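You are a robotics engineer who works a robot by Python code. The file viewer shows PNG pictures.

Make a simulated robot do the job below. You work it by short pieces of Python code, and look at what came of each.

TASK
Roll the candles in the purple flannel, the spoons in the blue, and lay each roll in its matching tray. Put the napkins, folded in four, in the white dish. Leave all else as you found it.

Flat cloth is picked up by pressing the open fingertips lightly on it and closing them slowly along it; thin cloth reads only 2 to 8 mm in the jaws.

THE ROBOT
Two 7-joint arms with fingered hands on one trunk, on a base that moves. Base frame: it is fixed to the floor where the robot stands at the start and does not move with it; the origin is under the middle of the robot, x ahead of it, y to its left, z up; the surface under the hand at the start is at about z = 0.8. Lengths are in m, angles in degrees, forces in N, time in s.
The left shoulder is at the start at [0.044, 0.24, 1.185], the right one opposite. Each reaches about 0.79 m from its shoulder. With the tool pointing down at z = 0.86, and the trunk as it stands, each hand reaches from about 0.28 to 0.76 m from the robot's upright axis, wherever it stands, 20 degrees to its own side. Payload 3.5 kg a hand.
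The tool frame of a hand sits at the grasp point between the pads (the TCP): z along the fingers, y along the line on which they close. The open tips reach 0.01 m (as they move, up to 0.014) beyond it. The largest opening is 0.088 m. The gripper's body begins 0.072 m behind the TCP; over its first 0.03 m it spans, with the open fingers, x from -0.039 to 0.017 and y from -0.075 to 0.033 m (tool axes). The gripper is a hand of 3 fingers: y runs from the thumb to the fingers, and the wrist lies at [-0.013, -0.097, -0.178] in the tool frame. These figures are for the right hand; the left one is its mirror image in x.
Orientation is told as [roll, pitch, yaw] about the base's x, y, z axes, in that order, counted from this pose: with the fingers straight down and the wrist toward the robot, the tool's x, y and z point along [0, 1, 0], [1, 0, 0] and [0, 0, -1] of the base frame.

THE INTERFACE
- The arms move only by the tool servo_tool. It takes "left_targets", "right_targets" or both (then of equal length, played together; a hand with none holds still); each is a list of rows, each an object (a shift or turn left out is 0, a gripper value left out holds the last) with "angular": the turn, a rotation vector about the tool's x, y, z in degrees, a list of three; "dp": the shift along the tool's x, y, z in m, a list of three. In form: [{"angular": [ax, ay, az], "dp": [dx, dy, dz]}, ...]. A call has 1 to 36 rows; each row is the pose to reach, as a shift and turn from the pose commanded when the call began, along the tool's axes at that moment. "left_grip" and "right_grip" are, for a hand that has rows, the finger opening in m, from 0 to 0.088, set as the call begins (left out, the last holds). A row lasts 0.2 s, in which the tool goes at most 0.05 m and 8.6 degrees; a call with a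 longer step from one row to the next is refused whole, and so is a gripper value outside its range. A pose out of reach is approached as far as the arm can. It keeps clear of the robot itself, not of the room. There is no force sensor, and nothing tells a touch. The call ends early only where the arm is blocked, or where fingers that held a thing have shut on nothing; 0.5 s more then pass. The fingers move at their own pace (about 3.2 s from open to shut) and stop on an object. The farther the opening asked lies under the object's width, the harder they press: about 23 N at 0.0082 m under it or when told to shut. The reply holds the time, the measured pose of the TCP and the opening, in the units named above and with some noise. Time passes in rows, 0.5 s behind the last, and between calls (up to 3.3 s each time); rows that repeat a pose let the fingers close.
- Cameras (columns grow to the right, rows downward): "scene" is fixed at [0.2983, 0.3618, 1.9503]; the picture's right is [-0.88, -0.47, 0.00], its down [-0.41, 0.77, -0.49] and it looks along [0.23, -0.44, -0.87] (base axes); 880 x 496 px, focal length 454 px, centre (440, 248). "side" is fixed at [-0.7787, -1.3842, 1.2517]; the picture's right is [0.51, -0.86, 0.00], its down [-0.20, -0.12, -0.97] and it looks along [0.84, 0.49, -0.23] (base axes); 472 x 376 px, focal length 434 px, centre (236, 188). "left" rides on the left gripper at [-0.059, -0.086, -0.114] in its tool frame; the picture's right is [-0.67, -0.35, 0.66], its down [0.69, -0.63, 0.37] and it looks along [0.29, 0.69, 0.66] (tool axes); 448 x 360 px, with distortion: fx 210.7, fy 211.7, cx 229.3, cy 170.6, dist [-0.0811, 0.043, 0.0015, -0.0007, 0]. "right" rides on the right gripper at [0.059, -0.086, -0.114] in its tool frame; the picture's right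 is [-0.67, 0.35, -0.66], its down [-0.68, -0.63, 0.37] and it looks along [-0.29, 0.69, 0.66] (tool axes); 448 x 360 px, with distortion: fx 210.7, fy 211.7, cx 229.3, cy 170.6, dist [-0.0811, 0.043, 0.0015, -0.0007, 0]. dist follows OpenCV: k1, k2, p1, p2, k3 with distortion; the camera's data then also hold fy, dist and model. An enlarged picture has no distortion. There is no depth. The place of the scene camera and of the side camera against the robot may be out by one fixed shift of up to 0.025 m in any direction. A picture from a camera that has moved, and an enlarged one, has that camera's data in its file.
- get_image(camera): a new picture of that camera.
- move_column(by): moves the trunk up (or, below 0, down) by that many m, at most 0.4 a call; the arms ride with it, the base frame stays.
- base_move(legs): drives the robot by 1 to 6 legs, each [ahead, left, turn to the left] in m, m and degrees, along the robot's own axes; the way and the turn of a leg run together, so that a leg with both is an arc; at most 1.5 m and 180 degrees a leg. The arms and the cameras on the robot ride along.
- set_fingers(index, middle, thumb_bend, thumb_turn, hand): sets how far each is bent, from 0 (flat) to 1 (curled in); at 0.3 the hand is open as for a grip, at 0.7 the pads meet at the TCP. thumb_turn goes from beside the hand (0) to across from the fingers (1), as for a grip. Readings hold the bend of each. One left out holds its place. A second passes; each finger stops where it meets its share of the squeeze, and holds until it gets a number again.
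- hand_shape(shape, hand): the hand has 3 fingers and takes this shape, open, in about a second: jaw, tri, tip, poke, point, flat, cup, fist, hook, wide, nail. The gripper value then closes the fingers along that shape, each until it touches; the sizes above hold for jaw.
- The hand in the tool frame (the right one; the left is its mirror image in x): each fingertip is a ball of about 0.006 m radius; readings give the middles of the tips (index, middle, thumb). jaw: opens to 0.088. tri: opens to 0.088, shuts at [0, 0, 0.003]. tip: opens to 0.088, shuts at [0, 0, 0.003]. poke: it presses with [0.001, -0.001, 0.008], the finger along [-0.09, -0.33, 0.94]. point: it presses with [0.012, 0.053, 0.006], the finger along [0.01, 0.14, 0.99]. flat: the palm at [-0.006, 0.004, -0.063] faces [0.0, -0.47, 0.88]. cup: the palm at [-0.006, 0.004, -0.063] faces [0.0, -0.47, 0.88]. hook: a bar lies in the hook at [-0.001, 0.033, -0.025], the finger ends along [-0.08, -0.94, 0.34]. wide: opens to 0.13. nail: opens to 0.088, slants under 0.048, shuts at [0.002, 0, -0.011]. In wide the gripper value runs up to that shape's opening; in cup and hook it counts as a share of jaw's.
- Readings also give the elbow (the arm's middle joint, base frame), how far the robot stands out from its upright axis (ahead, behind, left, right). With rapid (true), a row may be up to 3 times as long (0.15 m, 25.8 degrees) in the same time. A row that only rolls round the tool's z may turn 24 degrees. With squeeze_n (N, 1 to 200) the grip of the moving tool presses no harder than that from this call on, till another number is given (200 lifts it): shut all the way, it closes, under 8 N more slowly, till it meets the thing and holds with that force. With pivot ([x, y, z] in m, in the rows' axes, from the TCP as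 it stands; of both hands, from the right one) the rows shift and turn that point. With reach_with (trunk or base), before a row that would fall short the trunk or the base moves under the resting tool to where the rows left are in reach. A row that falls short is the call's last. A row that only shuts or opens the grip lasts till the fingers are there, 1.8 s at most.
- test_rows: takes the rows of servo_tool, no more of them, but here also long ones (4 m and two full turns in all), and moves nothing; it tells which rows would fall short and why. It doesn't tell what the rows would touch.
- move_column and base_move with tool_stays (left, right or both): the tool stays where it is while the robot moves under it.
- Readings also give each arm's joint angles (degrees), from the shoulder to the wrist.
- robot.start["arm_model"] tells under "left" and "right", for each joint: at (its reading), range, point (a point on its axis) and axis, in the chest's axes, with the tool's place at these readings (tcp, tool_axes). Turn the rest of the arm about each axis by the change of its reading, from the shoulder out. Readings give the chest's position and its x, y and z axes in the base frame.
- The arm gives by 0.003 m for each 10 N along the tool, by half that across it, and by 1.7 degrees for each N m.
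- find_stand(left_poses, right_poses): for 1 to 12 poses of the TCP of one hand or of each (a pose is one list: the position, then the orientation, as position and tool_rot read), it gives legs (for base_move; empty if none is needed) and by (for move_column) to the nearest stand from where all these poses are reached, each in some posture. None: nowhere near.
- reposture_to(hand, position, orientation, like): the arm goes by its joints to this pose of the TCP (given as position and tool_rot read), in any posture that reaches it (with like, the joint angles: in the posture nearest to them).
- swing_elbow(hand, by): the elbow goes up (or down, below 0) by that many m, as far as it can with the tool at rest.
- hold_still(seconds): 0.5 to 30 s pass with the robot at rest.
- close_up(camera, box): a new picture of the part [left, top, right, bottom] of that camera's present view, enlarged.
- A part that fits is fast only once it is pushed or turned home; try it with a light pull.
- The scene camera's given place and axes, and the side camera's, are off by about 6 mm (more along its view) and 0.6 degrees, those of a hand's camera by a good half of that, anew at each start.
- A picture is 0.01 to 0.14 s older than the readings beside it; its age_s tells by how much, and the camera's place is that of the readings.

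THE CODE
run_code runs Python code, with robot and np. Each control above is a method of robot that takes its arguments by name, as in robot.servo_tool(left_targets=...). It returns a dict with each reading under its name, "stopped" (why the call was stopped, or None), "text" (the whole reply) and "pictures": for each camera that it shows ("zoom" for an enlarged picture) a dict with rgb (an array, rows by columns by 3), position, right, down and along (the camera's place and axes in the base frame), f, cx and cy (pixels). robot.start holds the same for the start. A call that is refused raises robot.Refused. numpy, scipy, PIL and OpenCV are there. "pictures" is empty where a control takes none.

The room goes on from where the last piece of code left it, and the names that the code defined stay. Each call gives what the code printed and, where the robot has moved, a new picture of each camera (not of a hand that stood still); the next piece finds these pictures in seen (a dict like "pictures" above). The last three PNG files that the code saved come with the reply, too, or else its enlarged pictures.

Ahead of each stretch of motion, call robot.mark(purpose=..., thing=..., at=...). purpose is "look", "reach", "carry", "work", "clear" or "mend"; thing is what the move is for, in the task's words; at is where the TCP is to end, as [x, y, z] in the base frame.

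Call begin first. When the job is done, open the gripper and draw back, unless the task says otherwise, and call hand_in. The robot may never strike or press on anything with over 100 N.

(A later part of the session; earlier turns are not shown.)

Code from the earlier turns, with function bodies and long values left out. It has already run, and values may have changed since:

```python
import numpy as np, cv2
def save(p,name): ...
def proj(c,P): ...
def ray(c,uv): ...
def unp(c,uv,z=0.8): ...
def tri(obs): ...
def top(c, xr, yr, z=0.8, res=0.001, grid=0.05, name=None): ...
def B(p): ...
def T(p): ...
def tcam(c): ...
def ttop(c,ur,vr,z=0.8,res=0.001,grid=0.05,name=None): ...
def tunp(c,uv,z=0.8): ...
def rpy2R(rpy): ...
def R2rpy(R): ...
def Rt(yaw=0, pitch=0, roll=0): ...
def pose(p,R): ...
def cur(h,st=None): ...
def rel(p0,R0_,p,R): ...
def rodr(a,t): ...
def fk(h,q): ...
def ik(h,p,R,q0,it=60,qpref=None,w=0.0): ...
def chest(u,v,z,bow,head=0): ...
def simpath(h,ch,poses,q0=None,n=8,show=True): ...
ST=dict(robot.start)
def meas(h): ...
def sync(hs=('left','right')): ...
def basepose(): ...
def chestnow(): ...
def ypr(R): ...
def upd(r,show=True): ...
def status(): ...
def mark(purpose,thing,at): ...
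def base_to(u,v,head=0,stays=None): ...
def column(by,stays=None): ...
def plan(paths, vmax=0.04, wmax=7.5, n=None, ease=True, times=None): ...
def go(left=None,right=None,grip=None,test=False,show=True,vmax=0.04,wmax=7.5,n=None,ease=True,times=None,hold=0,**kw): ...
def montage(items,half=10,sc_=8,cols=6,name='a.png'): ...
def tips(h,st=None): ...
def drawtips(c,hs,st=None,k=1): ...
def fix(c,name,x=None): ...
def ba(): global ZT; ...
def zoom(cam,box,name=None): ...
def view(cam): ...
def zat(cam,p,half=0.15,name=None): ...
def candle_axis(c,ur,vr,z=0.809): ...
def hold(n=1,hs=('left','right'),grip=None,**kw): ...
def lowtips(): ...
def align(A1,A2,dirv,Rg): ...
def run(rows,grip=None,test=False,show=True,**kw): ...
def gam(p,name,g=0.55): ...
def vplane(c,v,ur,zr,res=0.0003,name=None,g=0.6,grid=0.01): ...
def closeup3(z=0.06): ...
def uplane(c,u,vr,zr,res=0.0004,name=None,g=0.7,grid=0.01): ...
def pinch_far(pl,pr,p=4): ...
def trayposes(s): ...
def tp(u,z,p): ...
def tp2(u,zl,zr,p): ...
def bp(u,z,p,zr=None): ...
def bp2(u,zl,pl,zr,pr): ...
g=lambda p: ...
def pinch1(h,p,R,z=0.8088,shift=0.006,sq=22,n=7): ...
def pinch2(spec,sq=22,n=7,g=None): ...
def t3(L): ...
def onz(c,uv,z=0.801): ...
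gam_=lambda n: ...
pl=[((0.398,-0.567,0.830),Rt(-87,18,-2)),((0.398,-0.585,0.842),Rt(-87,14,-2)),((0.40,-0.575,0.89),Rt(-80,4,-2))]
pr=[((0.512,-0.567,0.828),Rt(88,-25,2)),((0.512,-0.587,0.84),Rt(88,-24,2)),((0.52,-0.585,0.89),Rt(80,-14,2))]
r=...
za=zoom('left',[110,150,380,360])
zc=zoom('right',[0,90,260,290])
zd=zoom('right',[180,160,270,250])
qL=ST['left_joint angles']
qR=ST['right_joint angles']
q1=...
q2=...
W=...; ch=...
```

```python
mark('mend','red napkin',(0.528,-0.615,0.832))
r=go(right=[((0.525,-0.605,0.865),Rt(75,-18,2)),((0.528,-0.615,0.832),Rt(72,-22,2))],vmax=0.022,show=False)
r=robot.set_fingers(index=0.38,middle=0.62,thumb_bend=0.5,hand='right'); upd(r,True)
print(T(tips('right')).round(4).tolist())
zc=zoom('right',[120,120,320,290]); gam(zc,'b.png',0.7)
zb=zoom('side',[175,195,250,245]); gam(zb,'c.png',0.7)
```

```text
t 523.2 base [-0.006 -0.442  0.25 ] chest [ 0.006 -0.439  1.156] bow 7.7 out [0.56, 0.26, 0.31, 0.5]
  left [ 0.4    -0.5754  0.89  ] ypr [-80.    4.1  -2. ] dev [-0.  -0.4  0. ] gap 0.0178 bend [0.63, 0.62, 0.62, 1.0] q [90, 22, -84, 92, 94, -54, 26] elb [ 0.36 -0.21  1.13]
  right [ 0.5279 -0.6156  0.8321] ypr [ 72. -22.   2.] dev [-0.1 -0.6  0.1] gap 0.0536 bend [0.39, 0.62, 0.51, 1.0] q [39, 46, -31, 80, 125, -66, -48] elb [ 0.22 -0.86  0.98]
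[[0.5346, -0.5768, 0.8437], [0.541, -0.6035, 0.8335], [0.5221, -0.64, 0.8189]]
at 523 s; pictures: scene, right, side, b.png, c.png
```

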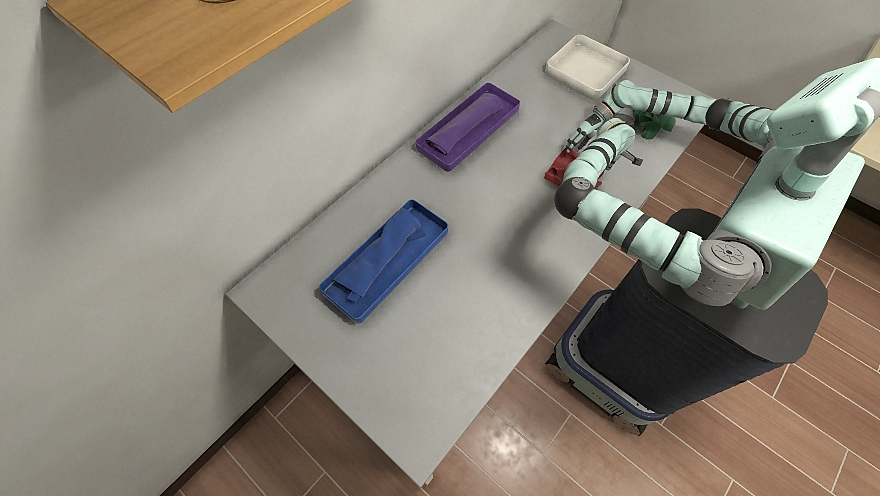

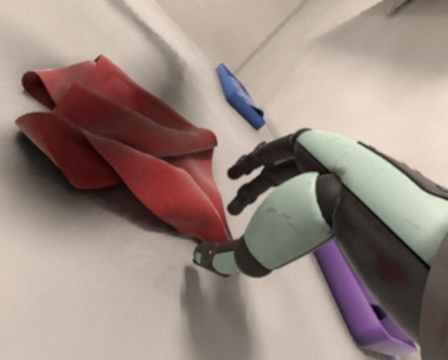

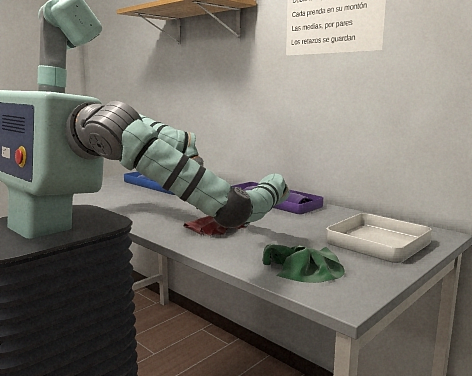

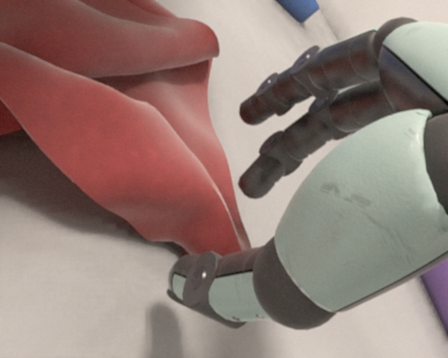

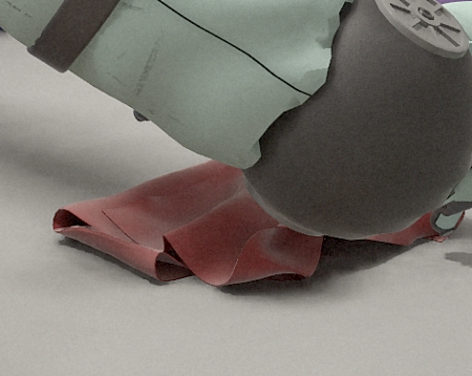

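```python
mark('clear','red napkin',(0.53,-0.72,0.93))
r=go(right=[((0.528,-0.625,0.865),Rt(70,-18,2)),((0.53,-0.72,0.93),Rt(55,-8,2))],grip={'right':0.034})
cl=view('left'); cr=view('right')
ttop(cr,(0.36,0.60),(-0.70,-0.42),0.806,res=0.0003,grid=0.02,name='a.png')
zs=zat('scene',(0.49,-0.57,0.81),0.13,'b.png')
zb=zoom('side',[175,190,260,250]); gam(zb,'c.png',0.7)
```

```text
t 524.8 base [-0.006 -0.442  0.25 ] chest [ 0.006 -0.439  1.156] bow 7.7 out [0.58, 0.26, 0.31, 0.56]
  left [ 0.4001 -0.5752  0.8899] ypr [-80.    4.1  -2. ] dev [ 0.1 -0.2 -0.1] gap 0.0178 bend [0.63, 0.62, 0.62, 1.0] q [90, 22, -83, 92, 94, -54, 26] elb [ 0.36 -0.21  1.13]
  right [ 0.5302 -0.7208  0.9305] ypr [54.8 -8.   2.1] dev [ 0.2 -0.8  0.5] gap 0.0336 bend [0.54, 0.54, 0.55, 1.0] q [44, 69, -32, 92, 120, -66, -17] elb [ 0.2  -0.93  1.08]
at 525 s; pictures: scene, right, side, a.png, b.png, c.png
```

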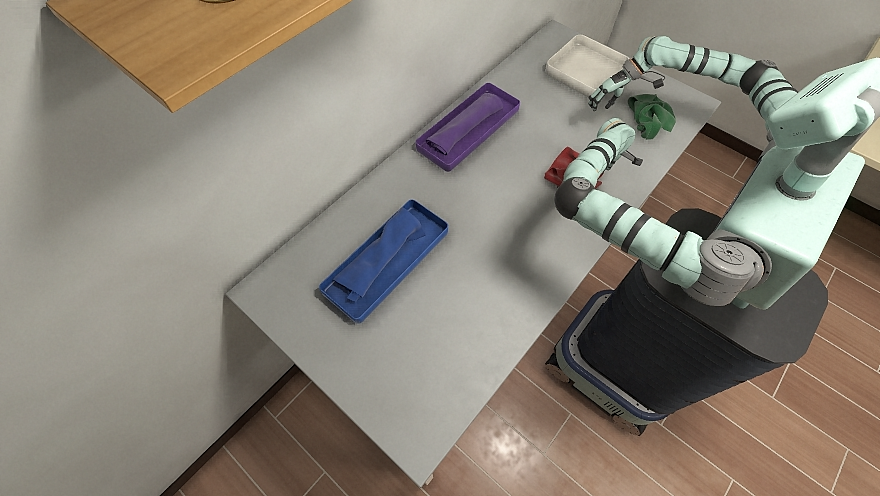

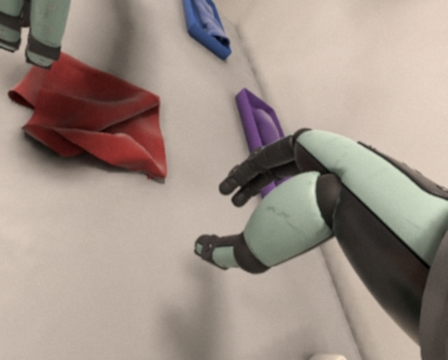

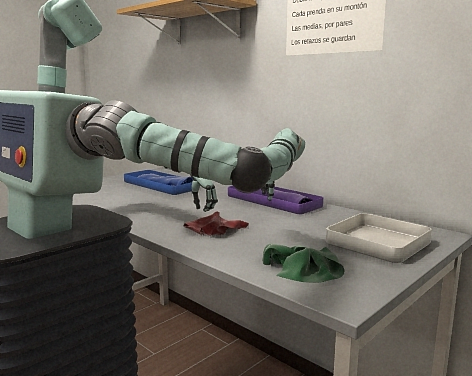

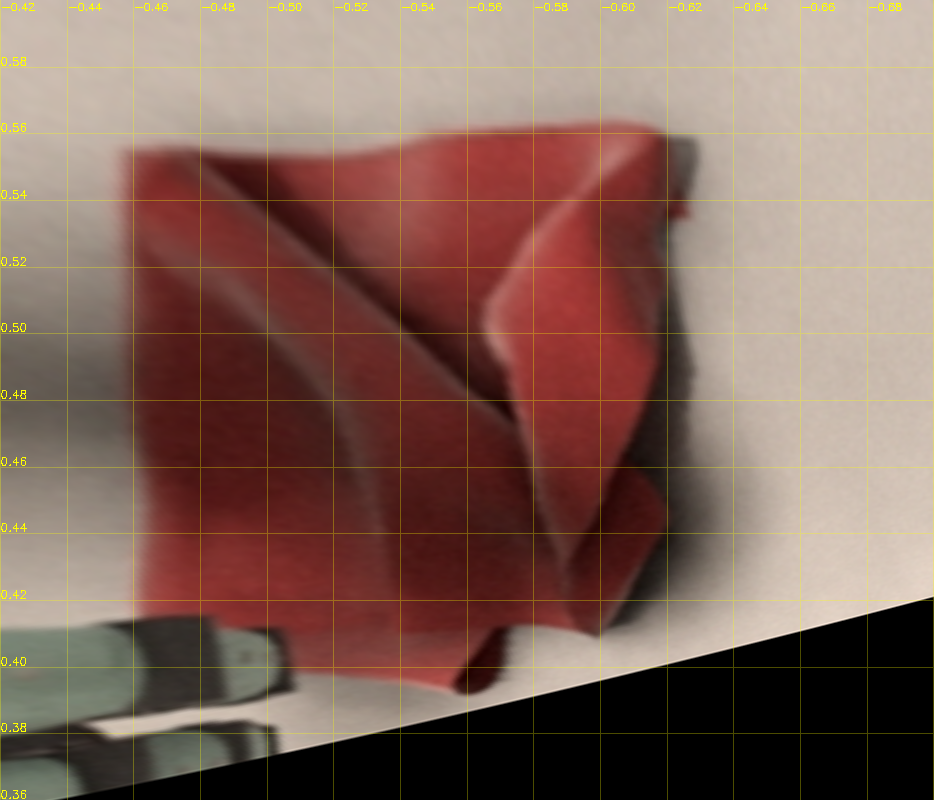

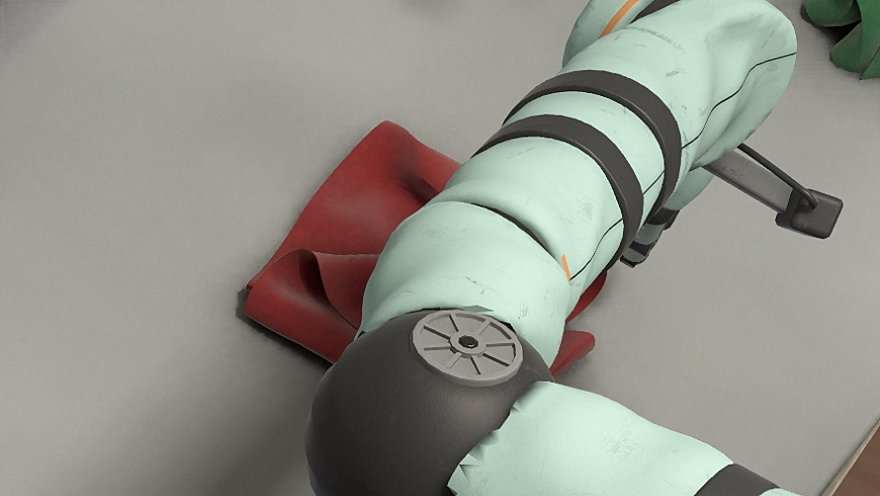

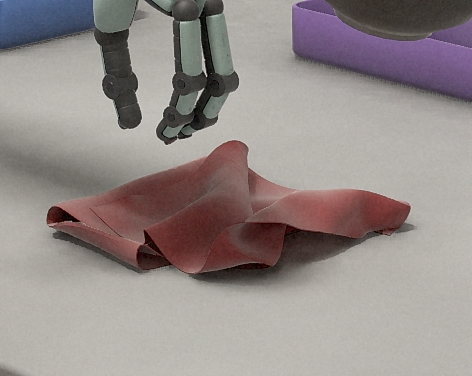

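```python
za=zoom('right',[95,115,185,195]); gam(za,'a.png',0.7)
zb=zoom('side',[220,210,256,240]); gam(zb,'b.png',0.7)
zc=zoom('right',[0,40,190,200]); gam(zc,'c.png',0.7)
```

```text
at 525 s; pictures: a.png, b.png, c.png
```

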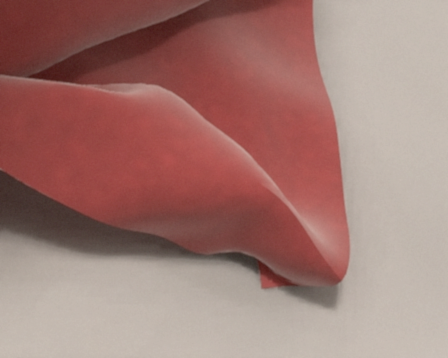

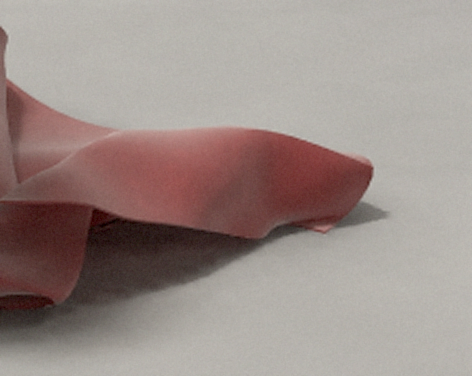

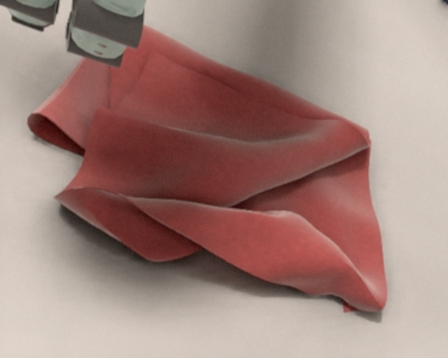

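```python
for nm,L in {'tip':[(za,(262,289)),(zb,(327,232))],'apex':[(za,(345,278)),(zb,(372,165))],'touch':[(za,(210,253)),(zb,(262,238))],'arch':[(za,(160,88)),(zb,(235,127))],'e':[(za,(290,283)),(zb,(340,218))],'e2':[(za,(245,252)),(zb,(285,224))],'tip2':[(za,(292,286)),(zb,(327,232))],'tip3':[(za,(262,289)),(zb,(300,229))]}.items():
    r=tri(L); print(nm,T(r[0]).round(4),np.round(r[1],4))
zd=zoom('right',[135,160,175,190]); gam(zd,'a.png',0.6)
zs=zat('scene',(0.55,-0.61,0.81),0.05); gam(zs,'b.png',0.6)
zl=zoom('left',[90,200,220,320]); gam(zl,'c.png',0.6)
```

```text
tip [ 0.5378 -0.6248  0.8007] [0.0011 0.0011]
apex [ 0.5574 -0.623   0.8134] [0.0009 0.0009]
touch [ 0.5222 -0.6167  0.8012] [0.001 0.001]
arch [ 0.495  -0.6178  0.8453] [0.0141 0.0141]
e [ 0.5461 -0.6216  0.8016] [0.0013 0.0013]
e2 [ 0.5321 -0.6149  0.8021] [0.0015 0.0015]
tip2 [ 0.5488 -0.617   0.7957] [0.0005 0.0005]
tip3 [ 0.5362 -0.6215  0.8003] [0.0024 0.0024]
at 525 s; pictures: a.png, b.png, c.png
```

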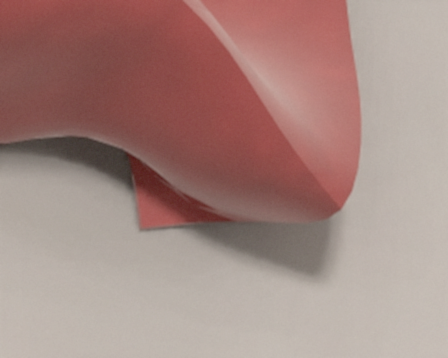

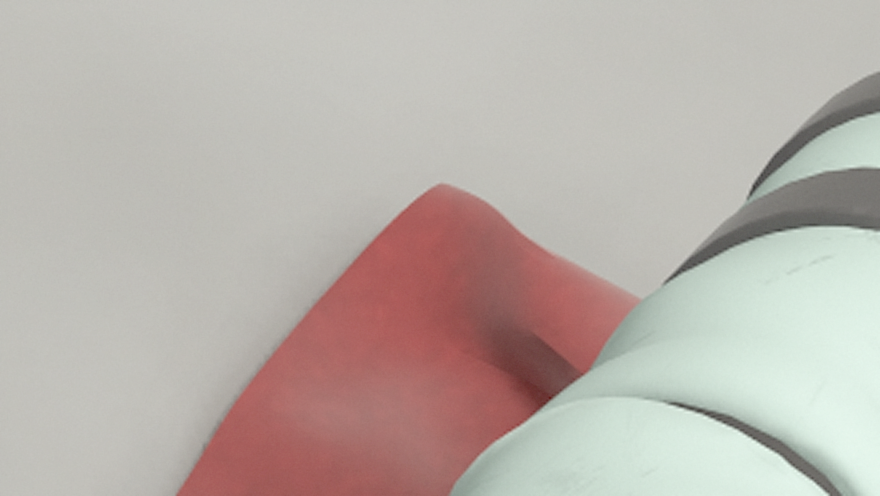

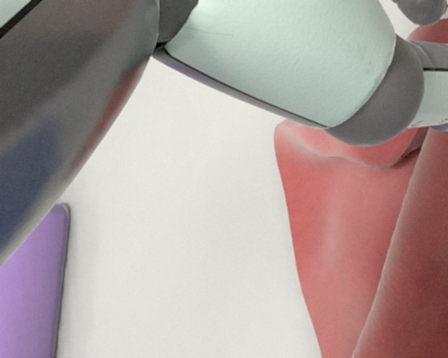

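```python
mark('mend','red napkin',(0.551,-0.621,0.809))
base_to(-0.07,-0.565,0)
RLa=Rt(-50,-1,-2)
pl=[((0.48,-0.655,0.885),Rt(-60,0,-2)),((0.548,-0.622,0.845),RLa)]
r=go(left=pl,test=True); print(r['text'][:100])
r2=go(left=pl+[((0.551,-0.621,0.808),RLa)],test=True); print(r2['text'][:100])
if 'every row' in r2['text']:
    r=go(left=pl,grip={'left':0.034})
    zl=zoom('left',[150,140,330,300]); gam(zl,'a.png',0.7)
    ttop(zl,(0.48,0.60),(-0.67,-0.55),0.81,res=0.0002,grid=0.01,name='b.png')
    print(T(tips('left')).round(4).tolist())
```

```text
t 526.5 base [-0.073 -0.561 -0.35 ] chest [-0.058 -0.566  1.156] bow 7.6 out [0.58, 0.26, 0.31, 0.57]
  left [ 0.3352 -0.7033  0.8904] ypr [-80.1   4.2  -1.9] dev [0. 0. 0.] gap 0.0178 bend [0.63, 0.62, 0.62, 1.0] q [90, 22, -84, 92, 94, -54, 26] elb [ 0.3  -0.34  1.13]
  right [ 0.4643 -0.849   0.9303] ypr [54.8 -8.1  2.1] dev [0. 0. 0.] gap 0.034 bend [0.54, 0.54, 0.55, 1.0] q [44, 69, -32, 93, 120, -66, -18] elb [ 0.14 -1.05  1.08]
TEST 7 rows: ['every row is in reach']
every row is in reach
left fingertips at the last pose, as now bent (base frame): [[0.399, -0.742, 0
TEST 8 rows: ['every row is in reach']
every row is in reach
left fingertips at the last pose, as now bent (base frame): [[0.402, -0.741, 0
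t 528.5 base [-0.073 -0.561 -0.35 ] chest [-0.057 -0.563  1.156] bow 7.7 out [0.67, 0.26, 0.31, 0.56]
  left [ 0.5489 -0.6195  0.8443] ypr [-50.2  -1.   -1.9] dev [ 0.9  2.5 -0.7] gap 0.034 bend [0.55, 0.55, 0.55, 1.0] q [82, 19, -76, 52, 96, -46, 11] elb [ 0.29 -0.34  1.09]
  right [ 0.4654 -0.8469  0.9305] ypr [54.8 -8.   2.1] dev [1.1 2.1 0.2] gap 0.034 bend [0.54, 0.54, 0.55, 1.0] q [44, 69, -32, 93, 120, -66, -18] elb [ 0.14 -1.05  1.08]
[[0.5596, -0.6409, 0.8417], [0.571, -0.6316, 0.8414], [0.5336, -0.6008, 0.8414]]
at 529 s; pictures: scene, right, left, side, a.png, b.png
```

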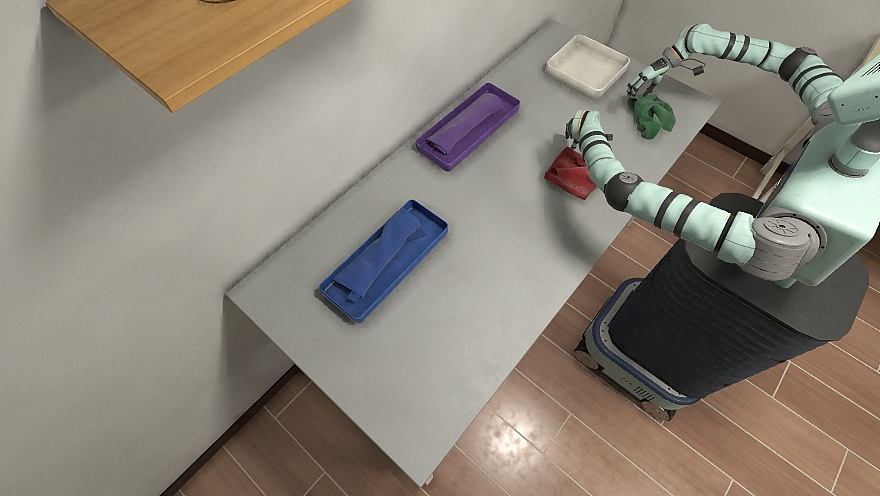

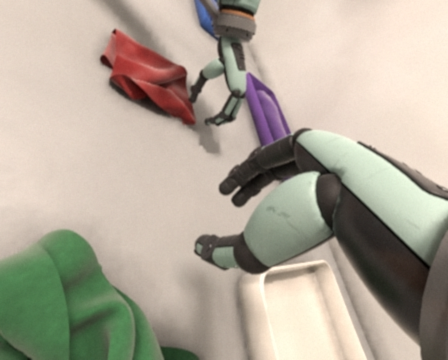

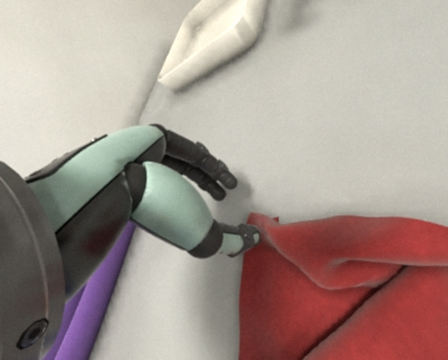

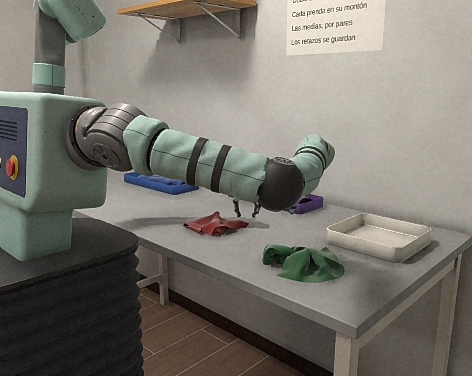

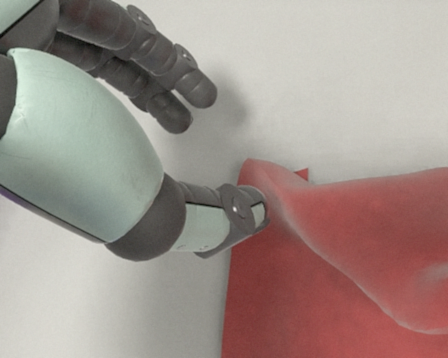

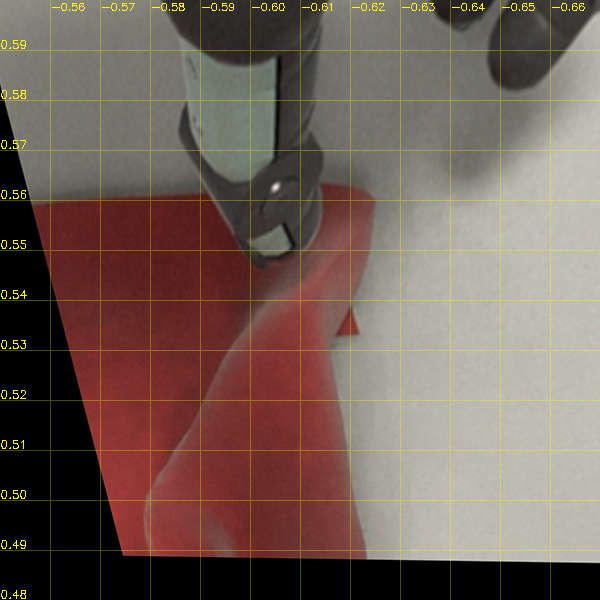

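```python
sync()
pinch1('left',(0.550,-0.619),RLa,z=0.8095,shift=0.006,sq=18)
zl=zoom('left',[170,150,310,280]); gam(zl,'a.png',0.7)
zr=zoom('right',[150,70,250,160]); gam(zr,'b.png',0.7)
```

```text
down [[0.5615, -0.6416, 0.8077], [0.5727, -0.6321, 0.8074], [0.5351, -0.6016, 0.8076]] [ 0.6 -1.3  0.9]
shut [[0.5446, -0.6212, 0.8069], [0.5535, -0.6098, 0.8063], [0.5429, -0.6108, 0.8082]] [ 0.9 -1.8  1.9] 0.0
at 534 s; pictures: scene, left, side, a.png, b.png
```

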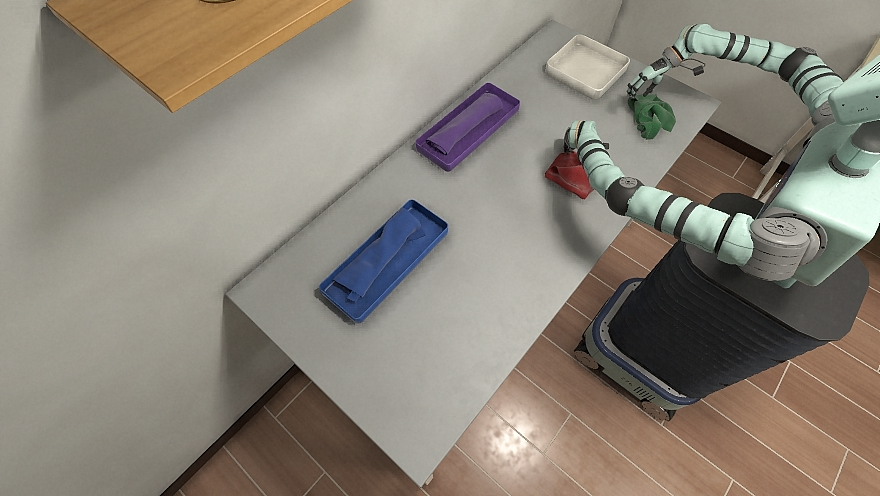

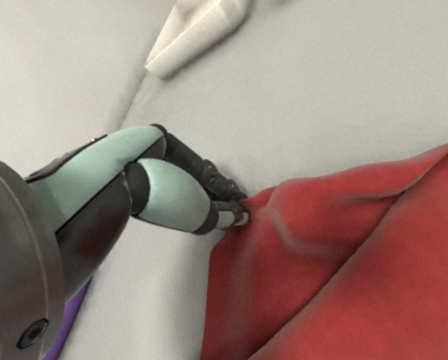

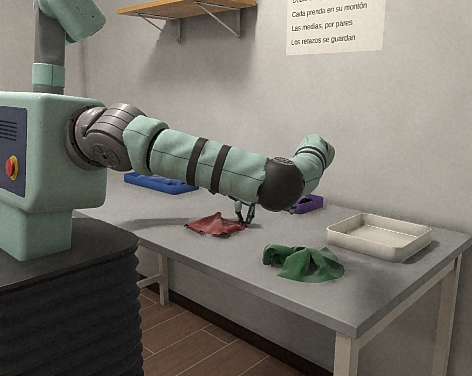

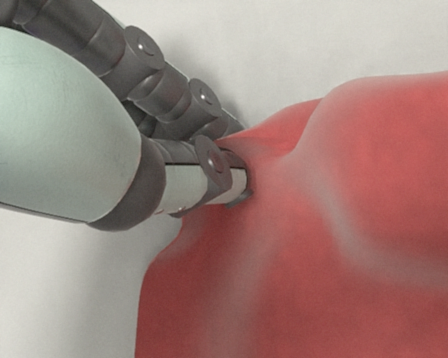

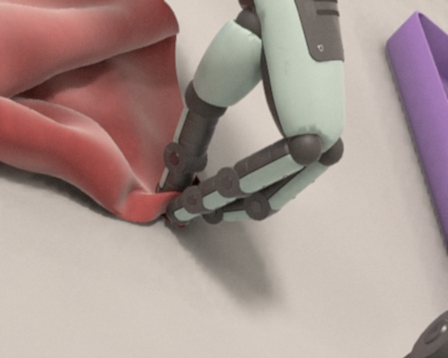

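```python
mark('mend','red napkin',(0.51,-0.42,0.935))
pl=[((0.545,-0.595,0.86),RLa),((0.535,-0.52,0.92),Rt(-50,-3,-2)),((0.515,-0.42,0.935),Rt(-50,-5,-2))]
pr=[((0.47,-0.83,0.93),Rt(50,-7,2)),((0.50,-0.76,0.92),Rt(35,-4,2)),((0.525,-0.66,0.89),Rt(15,-1,2))]
r=go(left=pl,right=pr,test=True,vmax=0.03)
if 'every row' in r['text']:
    r=go(left=pl,right=pr,vmax=0.03)
    cr=view('right')
    zr=zoom('right',[30,100,260,300]); gam(zr,'a.png',0.7)
    ttop(zr,(0.44,0.60),(-0.66,-0.50),0.806,res=0.0002,grid=0.01,name='b.png')
    zb=zoom('side',[165,160,260,245]); gam(zb,'c.png',0.7)
```

```text
TEST 10 rows: ['every row is in reach']
t 536.6 base [-0.073 -0.561 -0.35 ] chest [-0.057 -0.561  1.157] bow 7.6 out [0.65, 0.26, 0.49, 0.44]
  left [ 0.5145 -0.4203  0.935 ] ypr [-49.8  -4.9  -2.4] dev [-0.5 -0.3 -0. ] gap 0.0 bend [0.7, 0.72, 0.7, 1.0] q [77, 60, -72, 90, 106, -47, 6] elb [ 0.24 -0.14  1.15]
  right [ 0.5246 -0.6602  0.8898] ypr [15.  -1.   1.7] dev [-0.4 -0.2 -0.2] gap 0.034 bend [0.54, 0.54, 0.55, 1.0] q [64, 41, -54, 91, 65, -78, 68] elb [ 0.25 -0.93  1.05]
at 537 s; pictures: scene, right, left, side, a.png, b.png, c.png
```

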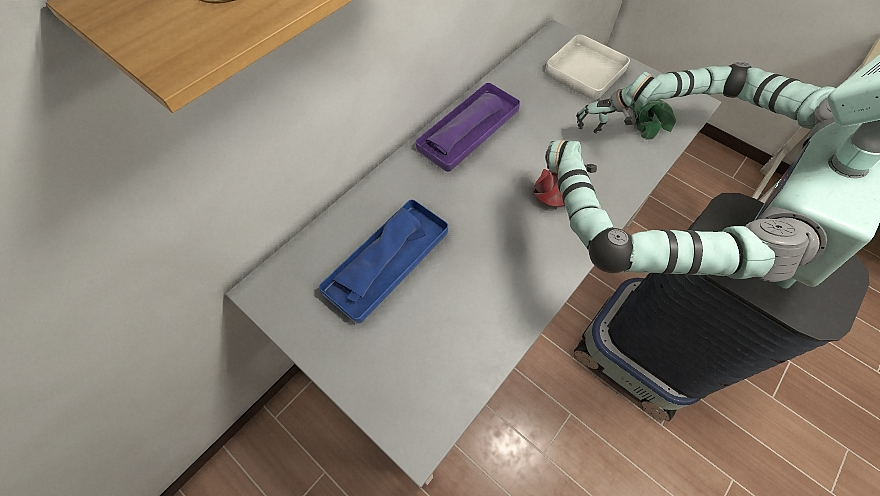

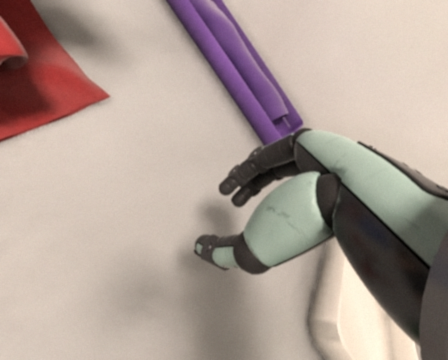

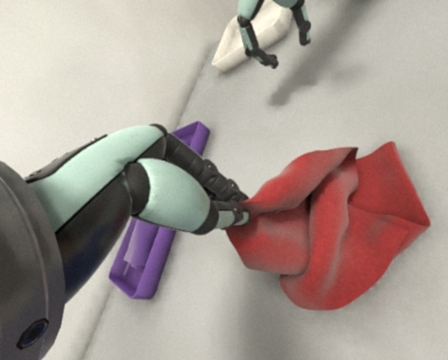

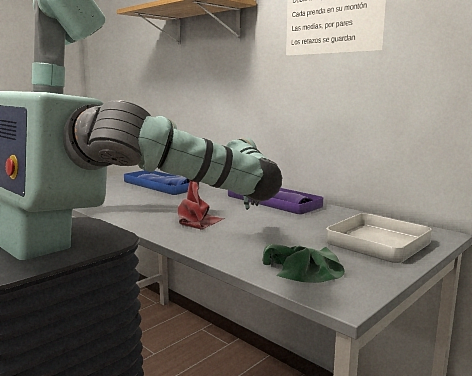

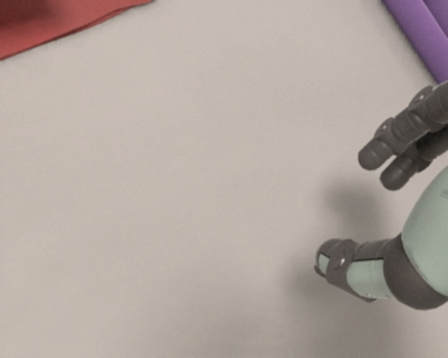

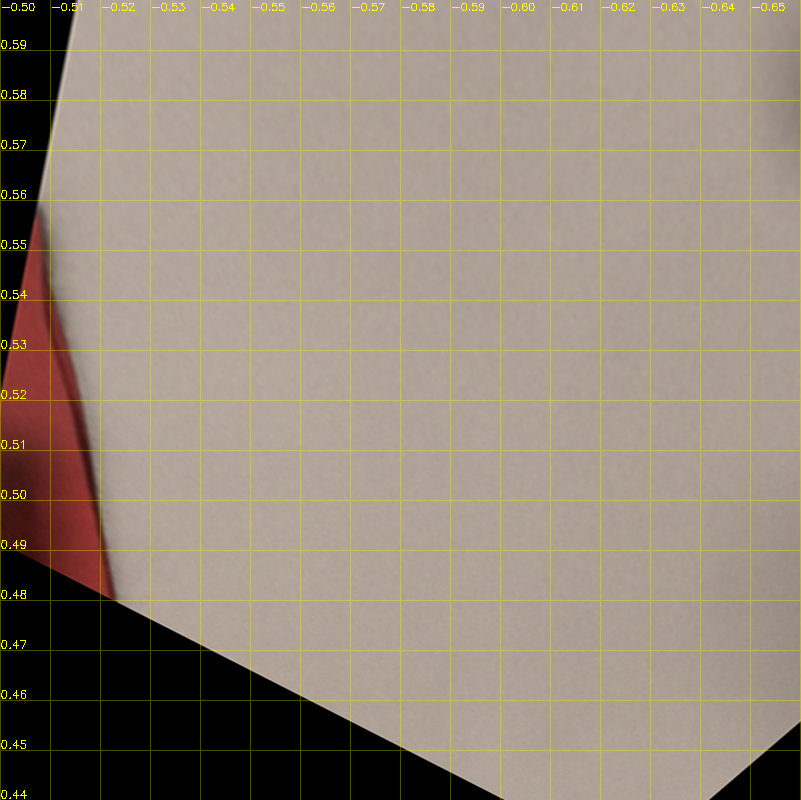

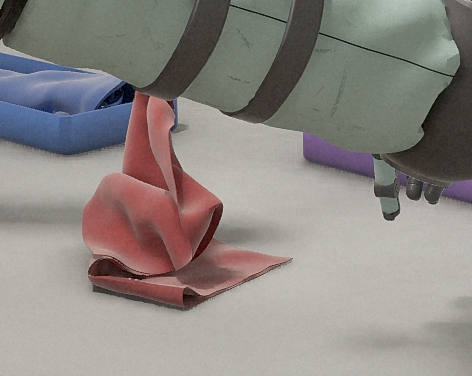

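```python
zr=zoom('right',[10,30,150,150]); gam(zr,'a.png',0.7)
ttop(zr,(0.48,0.60),(-0.56,-0.42),0.803,res=0.0002,grid=0.01,name='b.png')
zb=zoom('side',[195,208,231,236]); gam(zb,'c.png',0.7)
```

```text
at 537 s; pictures: a.png, b.png, c.png
```

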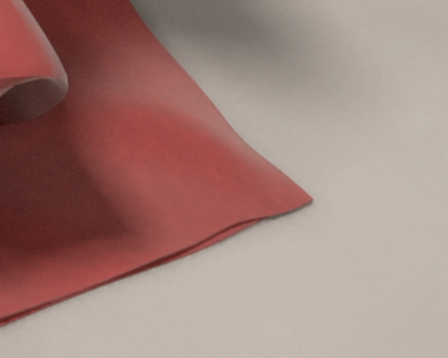

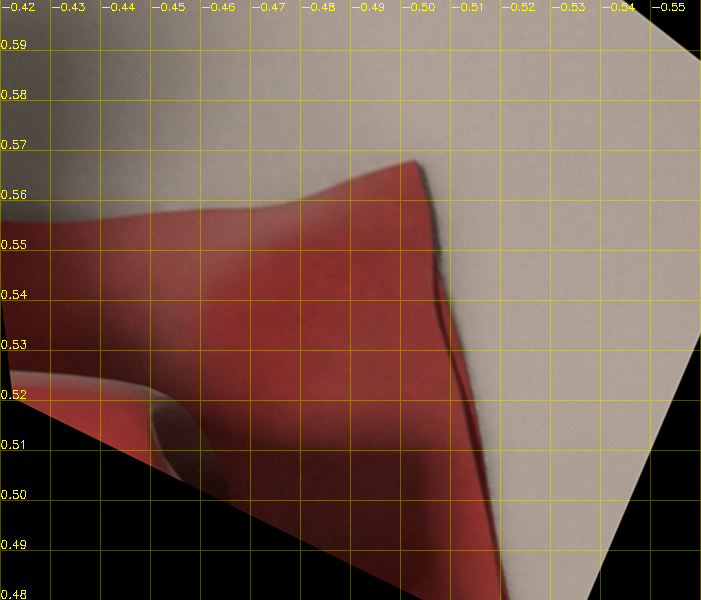

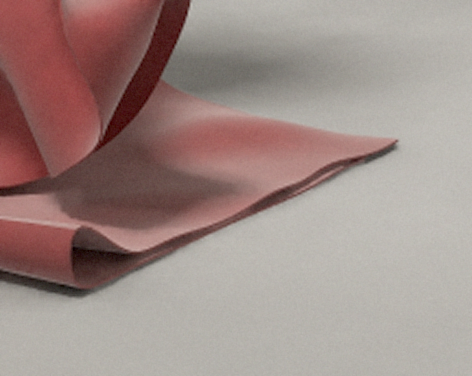

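```python
mark('mend','red napkin',(0.552,-0.487,0.809))
RRa=Rt(12,-1,2)
pl=[((0.505,-0.38,0.92),Rt(-50,-7,-2)),((0.495,-0.34,0.89),Rt(-50,-10,-2))]
pr=[((0.545,-0.57,0.875),Rt(14,-1,2)),((0.555,-0.49,0.84),RRa)]
r=go(left=pl,right=pr,test=True,vmax=0.03)
if 'every row' in r['text']:
    r=go(left=pl,right=pr,vmax=0.03)
    zr=zoom('right',[60,100,280,300]); gam(zr,'a.png',0.7)
    ttop(zr,(0.48,0.61),(-0.54,-0.40),0.803,res=0.0002,grid=0.01,name='b.png')
    zb=zoom('side',[135,160,240,245]); gam(zb,'c.png',0.7)
```

```text
TEST 8 rows: ['every row is in reach']
t 538.9 base [-0.073 -0.561 -0.35 ] chest [-0.057 -0.56   1.157] bow 7.6 out [0.68, 0.26, 0.54, 0.3]
  left [ 0.4944 -0.3406  0.8899] ypr [-49.8  -9.7  -2.2] dev [-0.6 -0.6 -0.1] gap 0.0 bend [0.7, 0.72, 0.7, 1.0] q [62, 69, -64, 92, 113, -39, -16] elb [ 0.18 -0.09  1.12]
  right [ 0.5548 -0.4896  0.8391] ypr [12.2 -1.2  1.8] dev [-0.2  0.4 -0.9] gap 0.034 bend [0.54, 0.54, 0.55, 1.0] q [75, 8, -59, 53, 52, -69, 71] elb [ 0.27 -0.75  1.05]
at 541 s; pictures: scene, right, left, side, a.png, b.png, c.png
```

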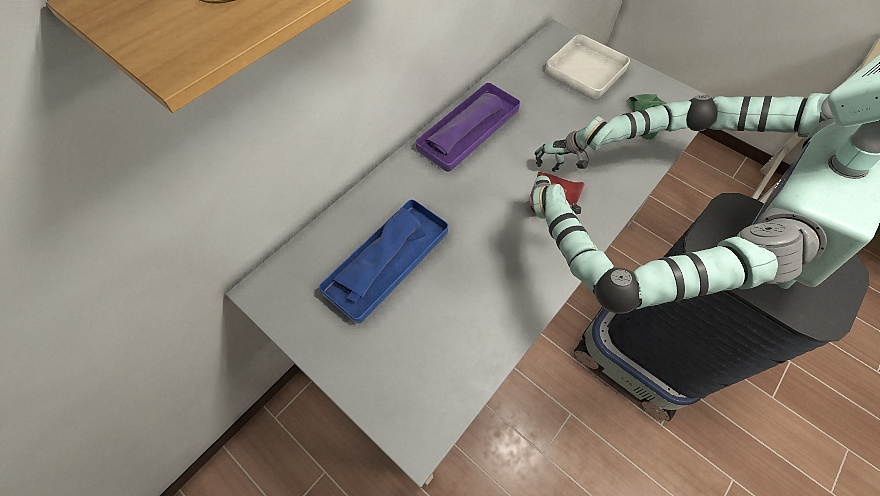

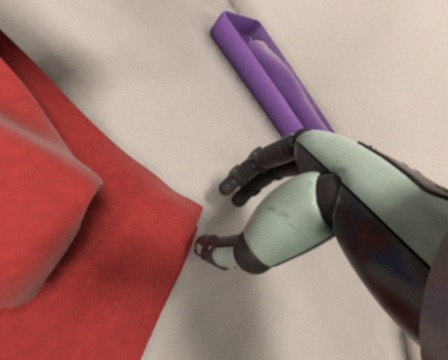

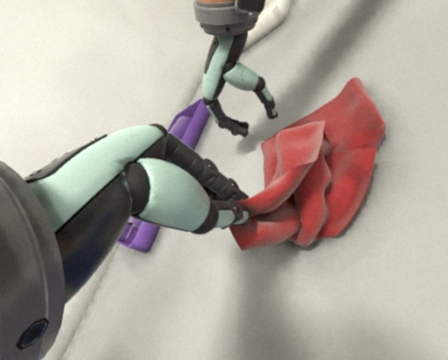

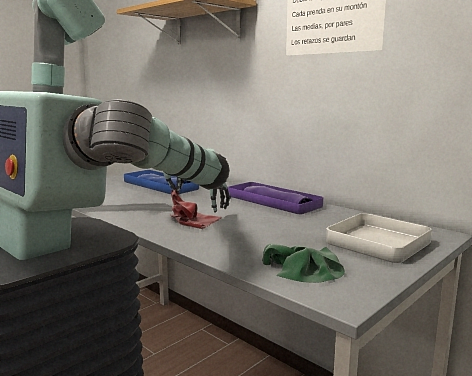

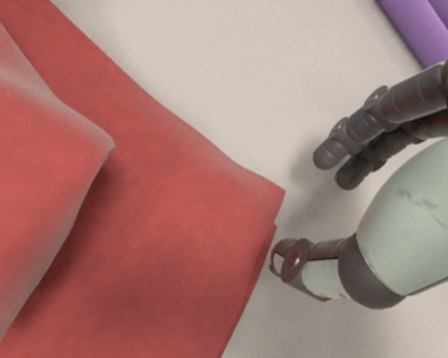

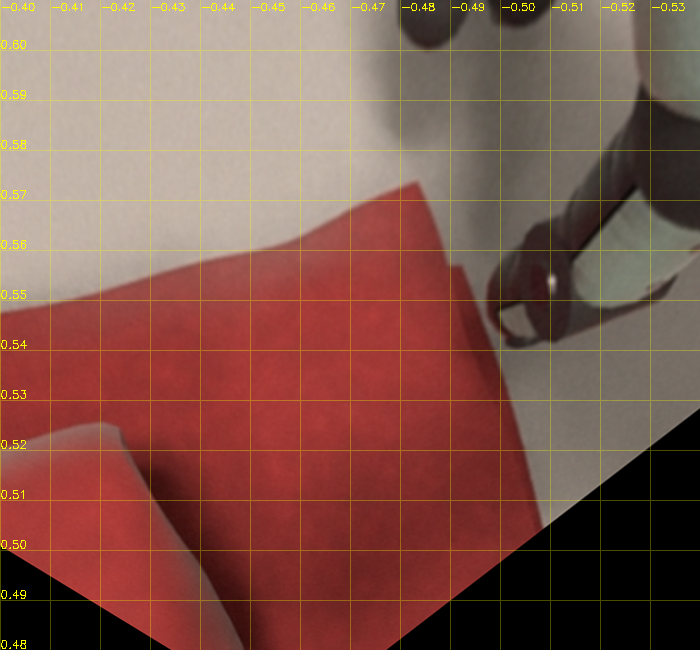

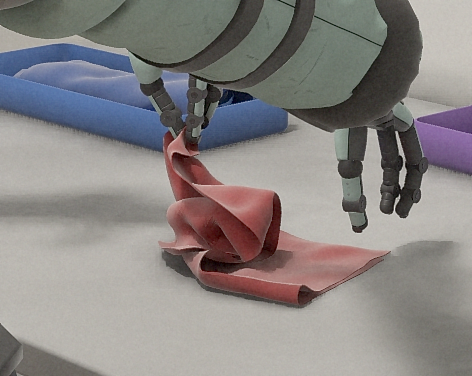

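```python
RRa=Rt(15,-1,2)
r=go(right=[((0.559,-0.468,0.822),RRa)],n=2,show=False)
pinch1('right',(0.559,-0.467),RRa,z=0.8088,shift=0.006,sq=18)
zr=zoom('right',[140,150,280,280]); gam(zr,'a.png',0.7)
zb=zoom('side',[180,190,240,240]); gam(zb,'c.png',0.7)
```

```text
down [[0.5799, -0.4551, 0.8077], [0.5838, -0.4687, 0.8074], [0.5372, -0.4732, 0.8078]] [0.1 0.7 1.5]
shut [[0.553, -0.4623, 0.8077], [0.56, -0.4755, 0.8064], [0.5443, -0.4692, 0.8074]] [1.4 1.1 2.3] 0.0
at 546 s; pictures: scene, right, side, a.png, c.png
```

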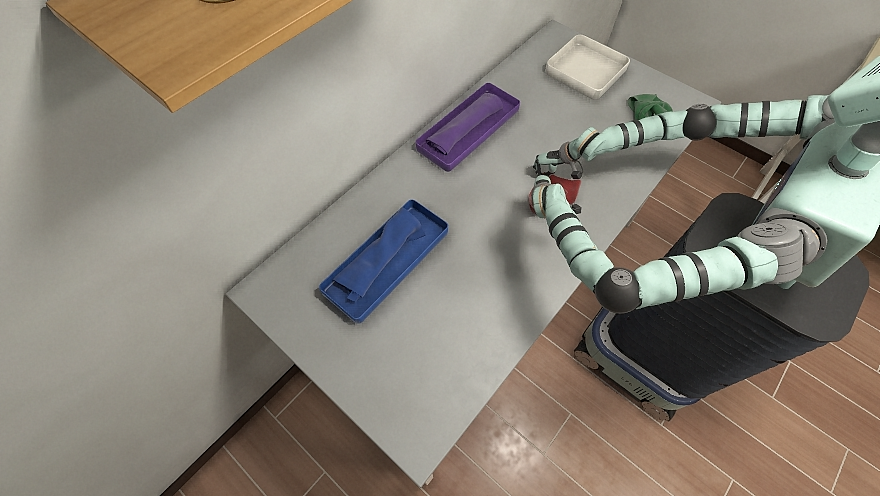

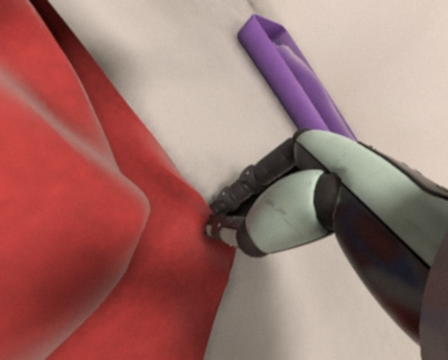

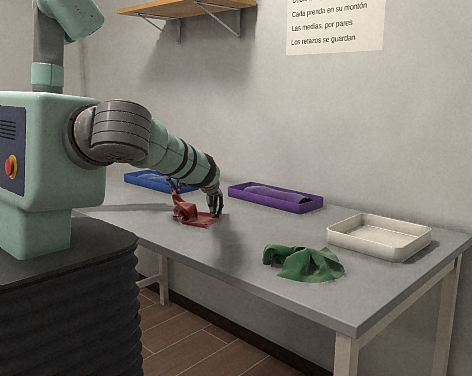

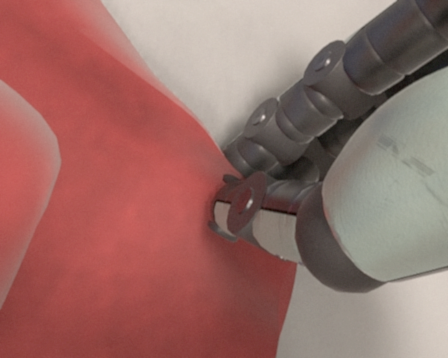

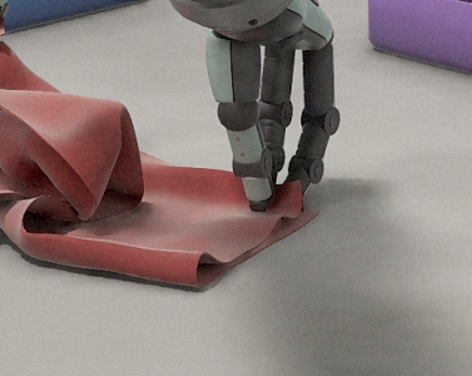

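```python
mark('work','red napkin',(0.515,-0.53,1.14))
pr=[((0.548,-0.475,0.87),Rt(20,-2,2)),((0.535,-0.51,0.99),Rt(38,-6,1)),((0.515,-0.535,1.14),Rt(55,-10,0))]
pl=[((0.46,-0.335,0.92),Rt(-52,-9,-2)),((0.37,-0.39,1.02),Rt(-63,-6,-1)),((0.292,-0.525,1.14),Rt(-75,-3,0))]
simpath('left',chestnow(),pl,ST['left_joint angles']); simpath('right',chestnow(),pr,ST['right_joint angles'])
r=go(left=pl,right=pr,test=True,vmax=0.035)
if 'every row' in r['text']:
    r=go(left=pl,right=pr,vmax=0.035)
    r=robot.hold_still(seconds=0.5) if False else None
    zb=zoom('side',[120,100,290,250]); gam(zb,'c.png',0.7)
    zs=zat('scene',(0.40,-0.53,1.0),0.25); gam(zs,'b.png',0.7)
```

```text
left [ 0.46  -0.335  0.92 ] q [ 62.  76. -64. 101. 114. -40. -13.] err 0.000 0.0 worst 0.000 elbow [ 0.17 -0.07  1.14] wrist [ 0.4  -0.23  1.08]
left [ 0.37 -0.39  1.02] q [ 74.  85. -62. 122. 118. -51.   2.] err 0.000 0.0 worst 0.000 elbow [ 0.15 -0.06  1.2 ] wrist [ 0.33 -0.28  1.19]
left [ 0.292 -0.525  1.14 ] q [102.  67. -61. 126. 127. -68.  30.] err 0.000 0.0 worst 0.000 elbow [ 0.22 -0.14  1.27] wrist [ 0.28 -0.42  1.31]
right [ 0.548 -0.475  0.87 ] q [ 76.   9. -58.  57.  56. -69.  63.] err 0.000 0.0 worst 0.000 elbow [ 0.28 -0.75  1.05] wrist [ 0.46 -0.53  1.04]
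right [ 0.535 -0.51   0.99 ] q [ 79.  24. -50.  76.  75. -76.  46.] err 0.000 0.0 worst 0.000 elbow [ 0.29 -0.82  1.09] wrist [ 0.45 -0.59  1.16]
right [ 0.515 -0.535  1.14 ] q [ 89.  32. -40.  78. 100. -86.  29.] err 0.000 0.0 worst 0.000 elbow [ 0.3  -0.85  1.16] wrist [ 0.45 -0.65  1.3 ]
TEST 13 rows: ['every row is in reach']
t 549.2 base [-0.073 -0.561 -0.35 ] chest [-0.058 -0.561  1.16 ] bow 7.4 out [0.62, 0.26, 0.48, 0.36]
  left [ 0.292  -0.5257  1.1406] ypr [-74.8  -3.1  -0.1] dev [ 0.  -0.7  0.6] gap 0.0 bend [0.7, 0.72, 0.7, 1.0] q [101, 67, -60, 126, 126, -68, 31] elb [ 0.22 -0.14  1.27]
  right [ 0.5147 -0.5346  1.1396] ypr [ 55.1 -10.    0.1] dev [-0.3  0.4 -0.4] gap 0.0 bend [0.71, 0.71, 0.68, 1.0] q [89, 33, -42, 78, 101, -84, 29] elb [ 0.3  -0.85  1.17]
at 551 s; pictures: scene, right, left, side, c.png, b.png
```

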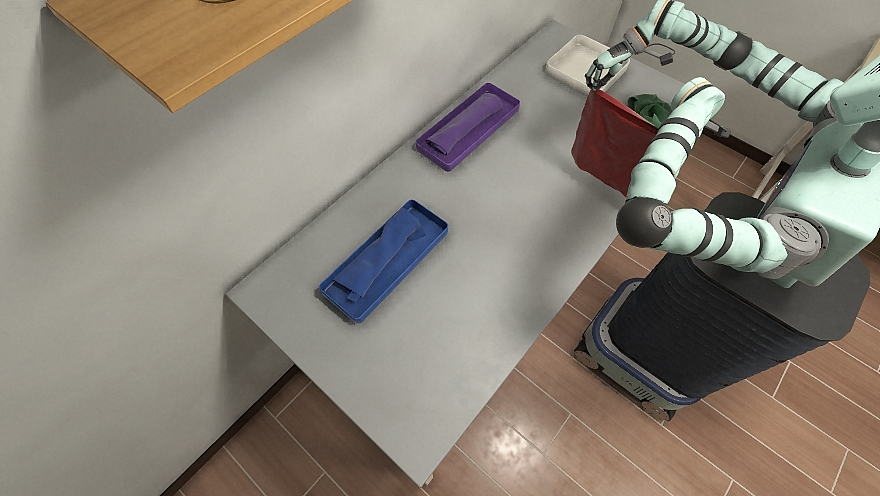

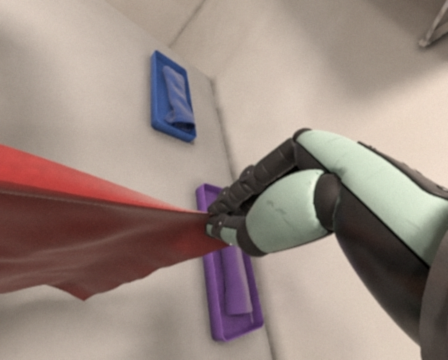

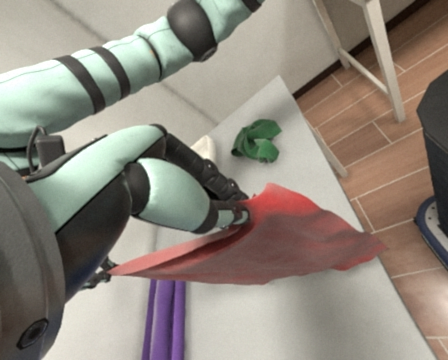

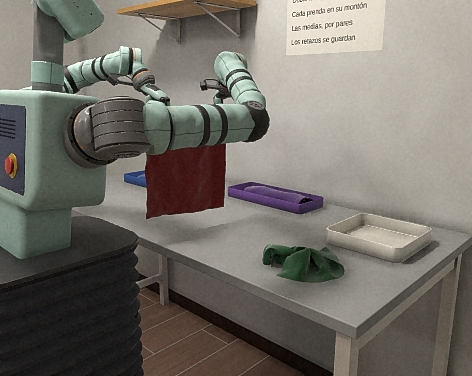

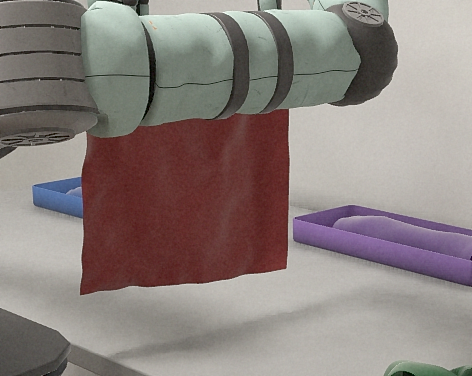

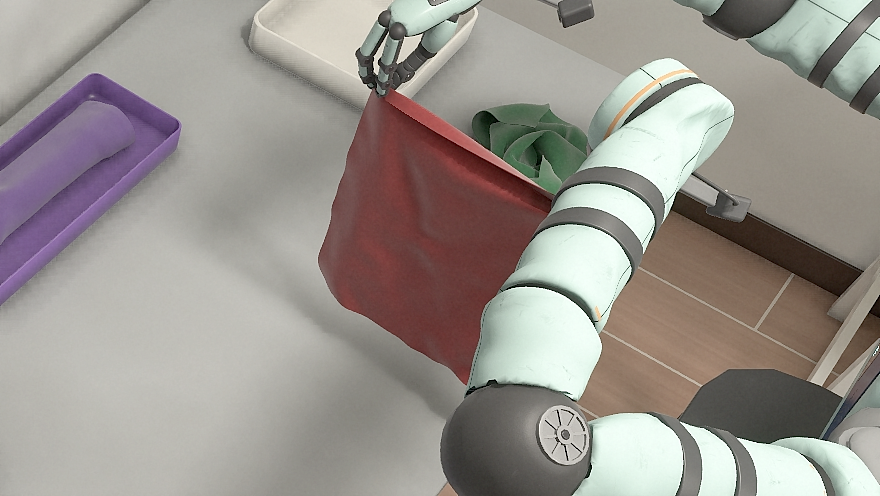

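```python
cl=view('left'); cr=view('right')
zl=zoom('left',[200,150,420,320]); gam(zl,'a.png',0.7)
zb=zoom('side',[120,100,290,250])
zr=zoom('right',[0,160,240,340]); gam(zr,'b.png',0.7)
ttop(cl,(0.15,0.45),(-0.95,-0.35),0.8003,res=0.0006,grid=0.02,name='c.png')
print(T(tri([(cl,(386,248)),(zb,(80,294))])[0]),tri([(cl,(386,248)),(zb,(80,294))])[1])
print(T(tri([(cr,(85,300)),(zb,(287,268))])[0]),tri([(cr,(85,300)),(zb,(287,268))])[1])
```

```text
[ 0.23434485 -0.5160703   0.88687431] [np.float64(0.005417159521520764), np.float64(0.005417159521520934)]
[ 0.51484018 -0.55532758  0.86310398] [np.float64(0.0033656809255671345), np.float64(0.003365680925567311)]
at 552 s; pictures: a.png, b.png, c.png
```

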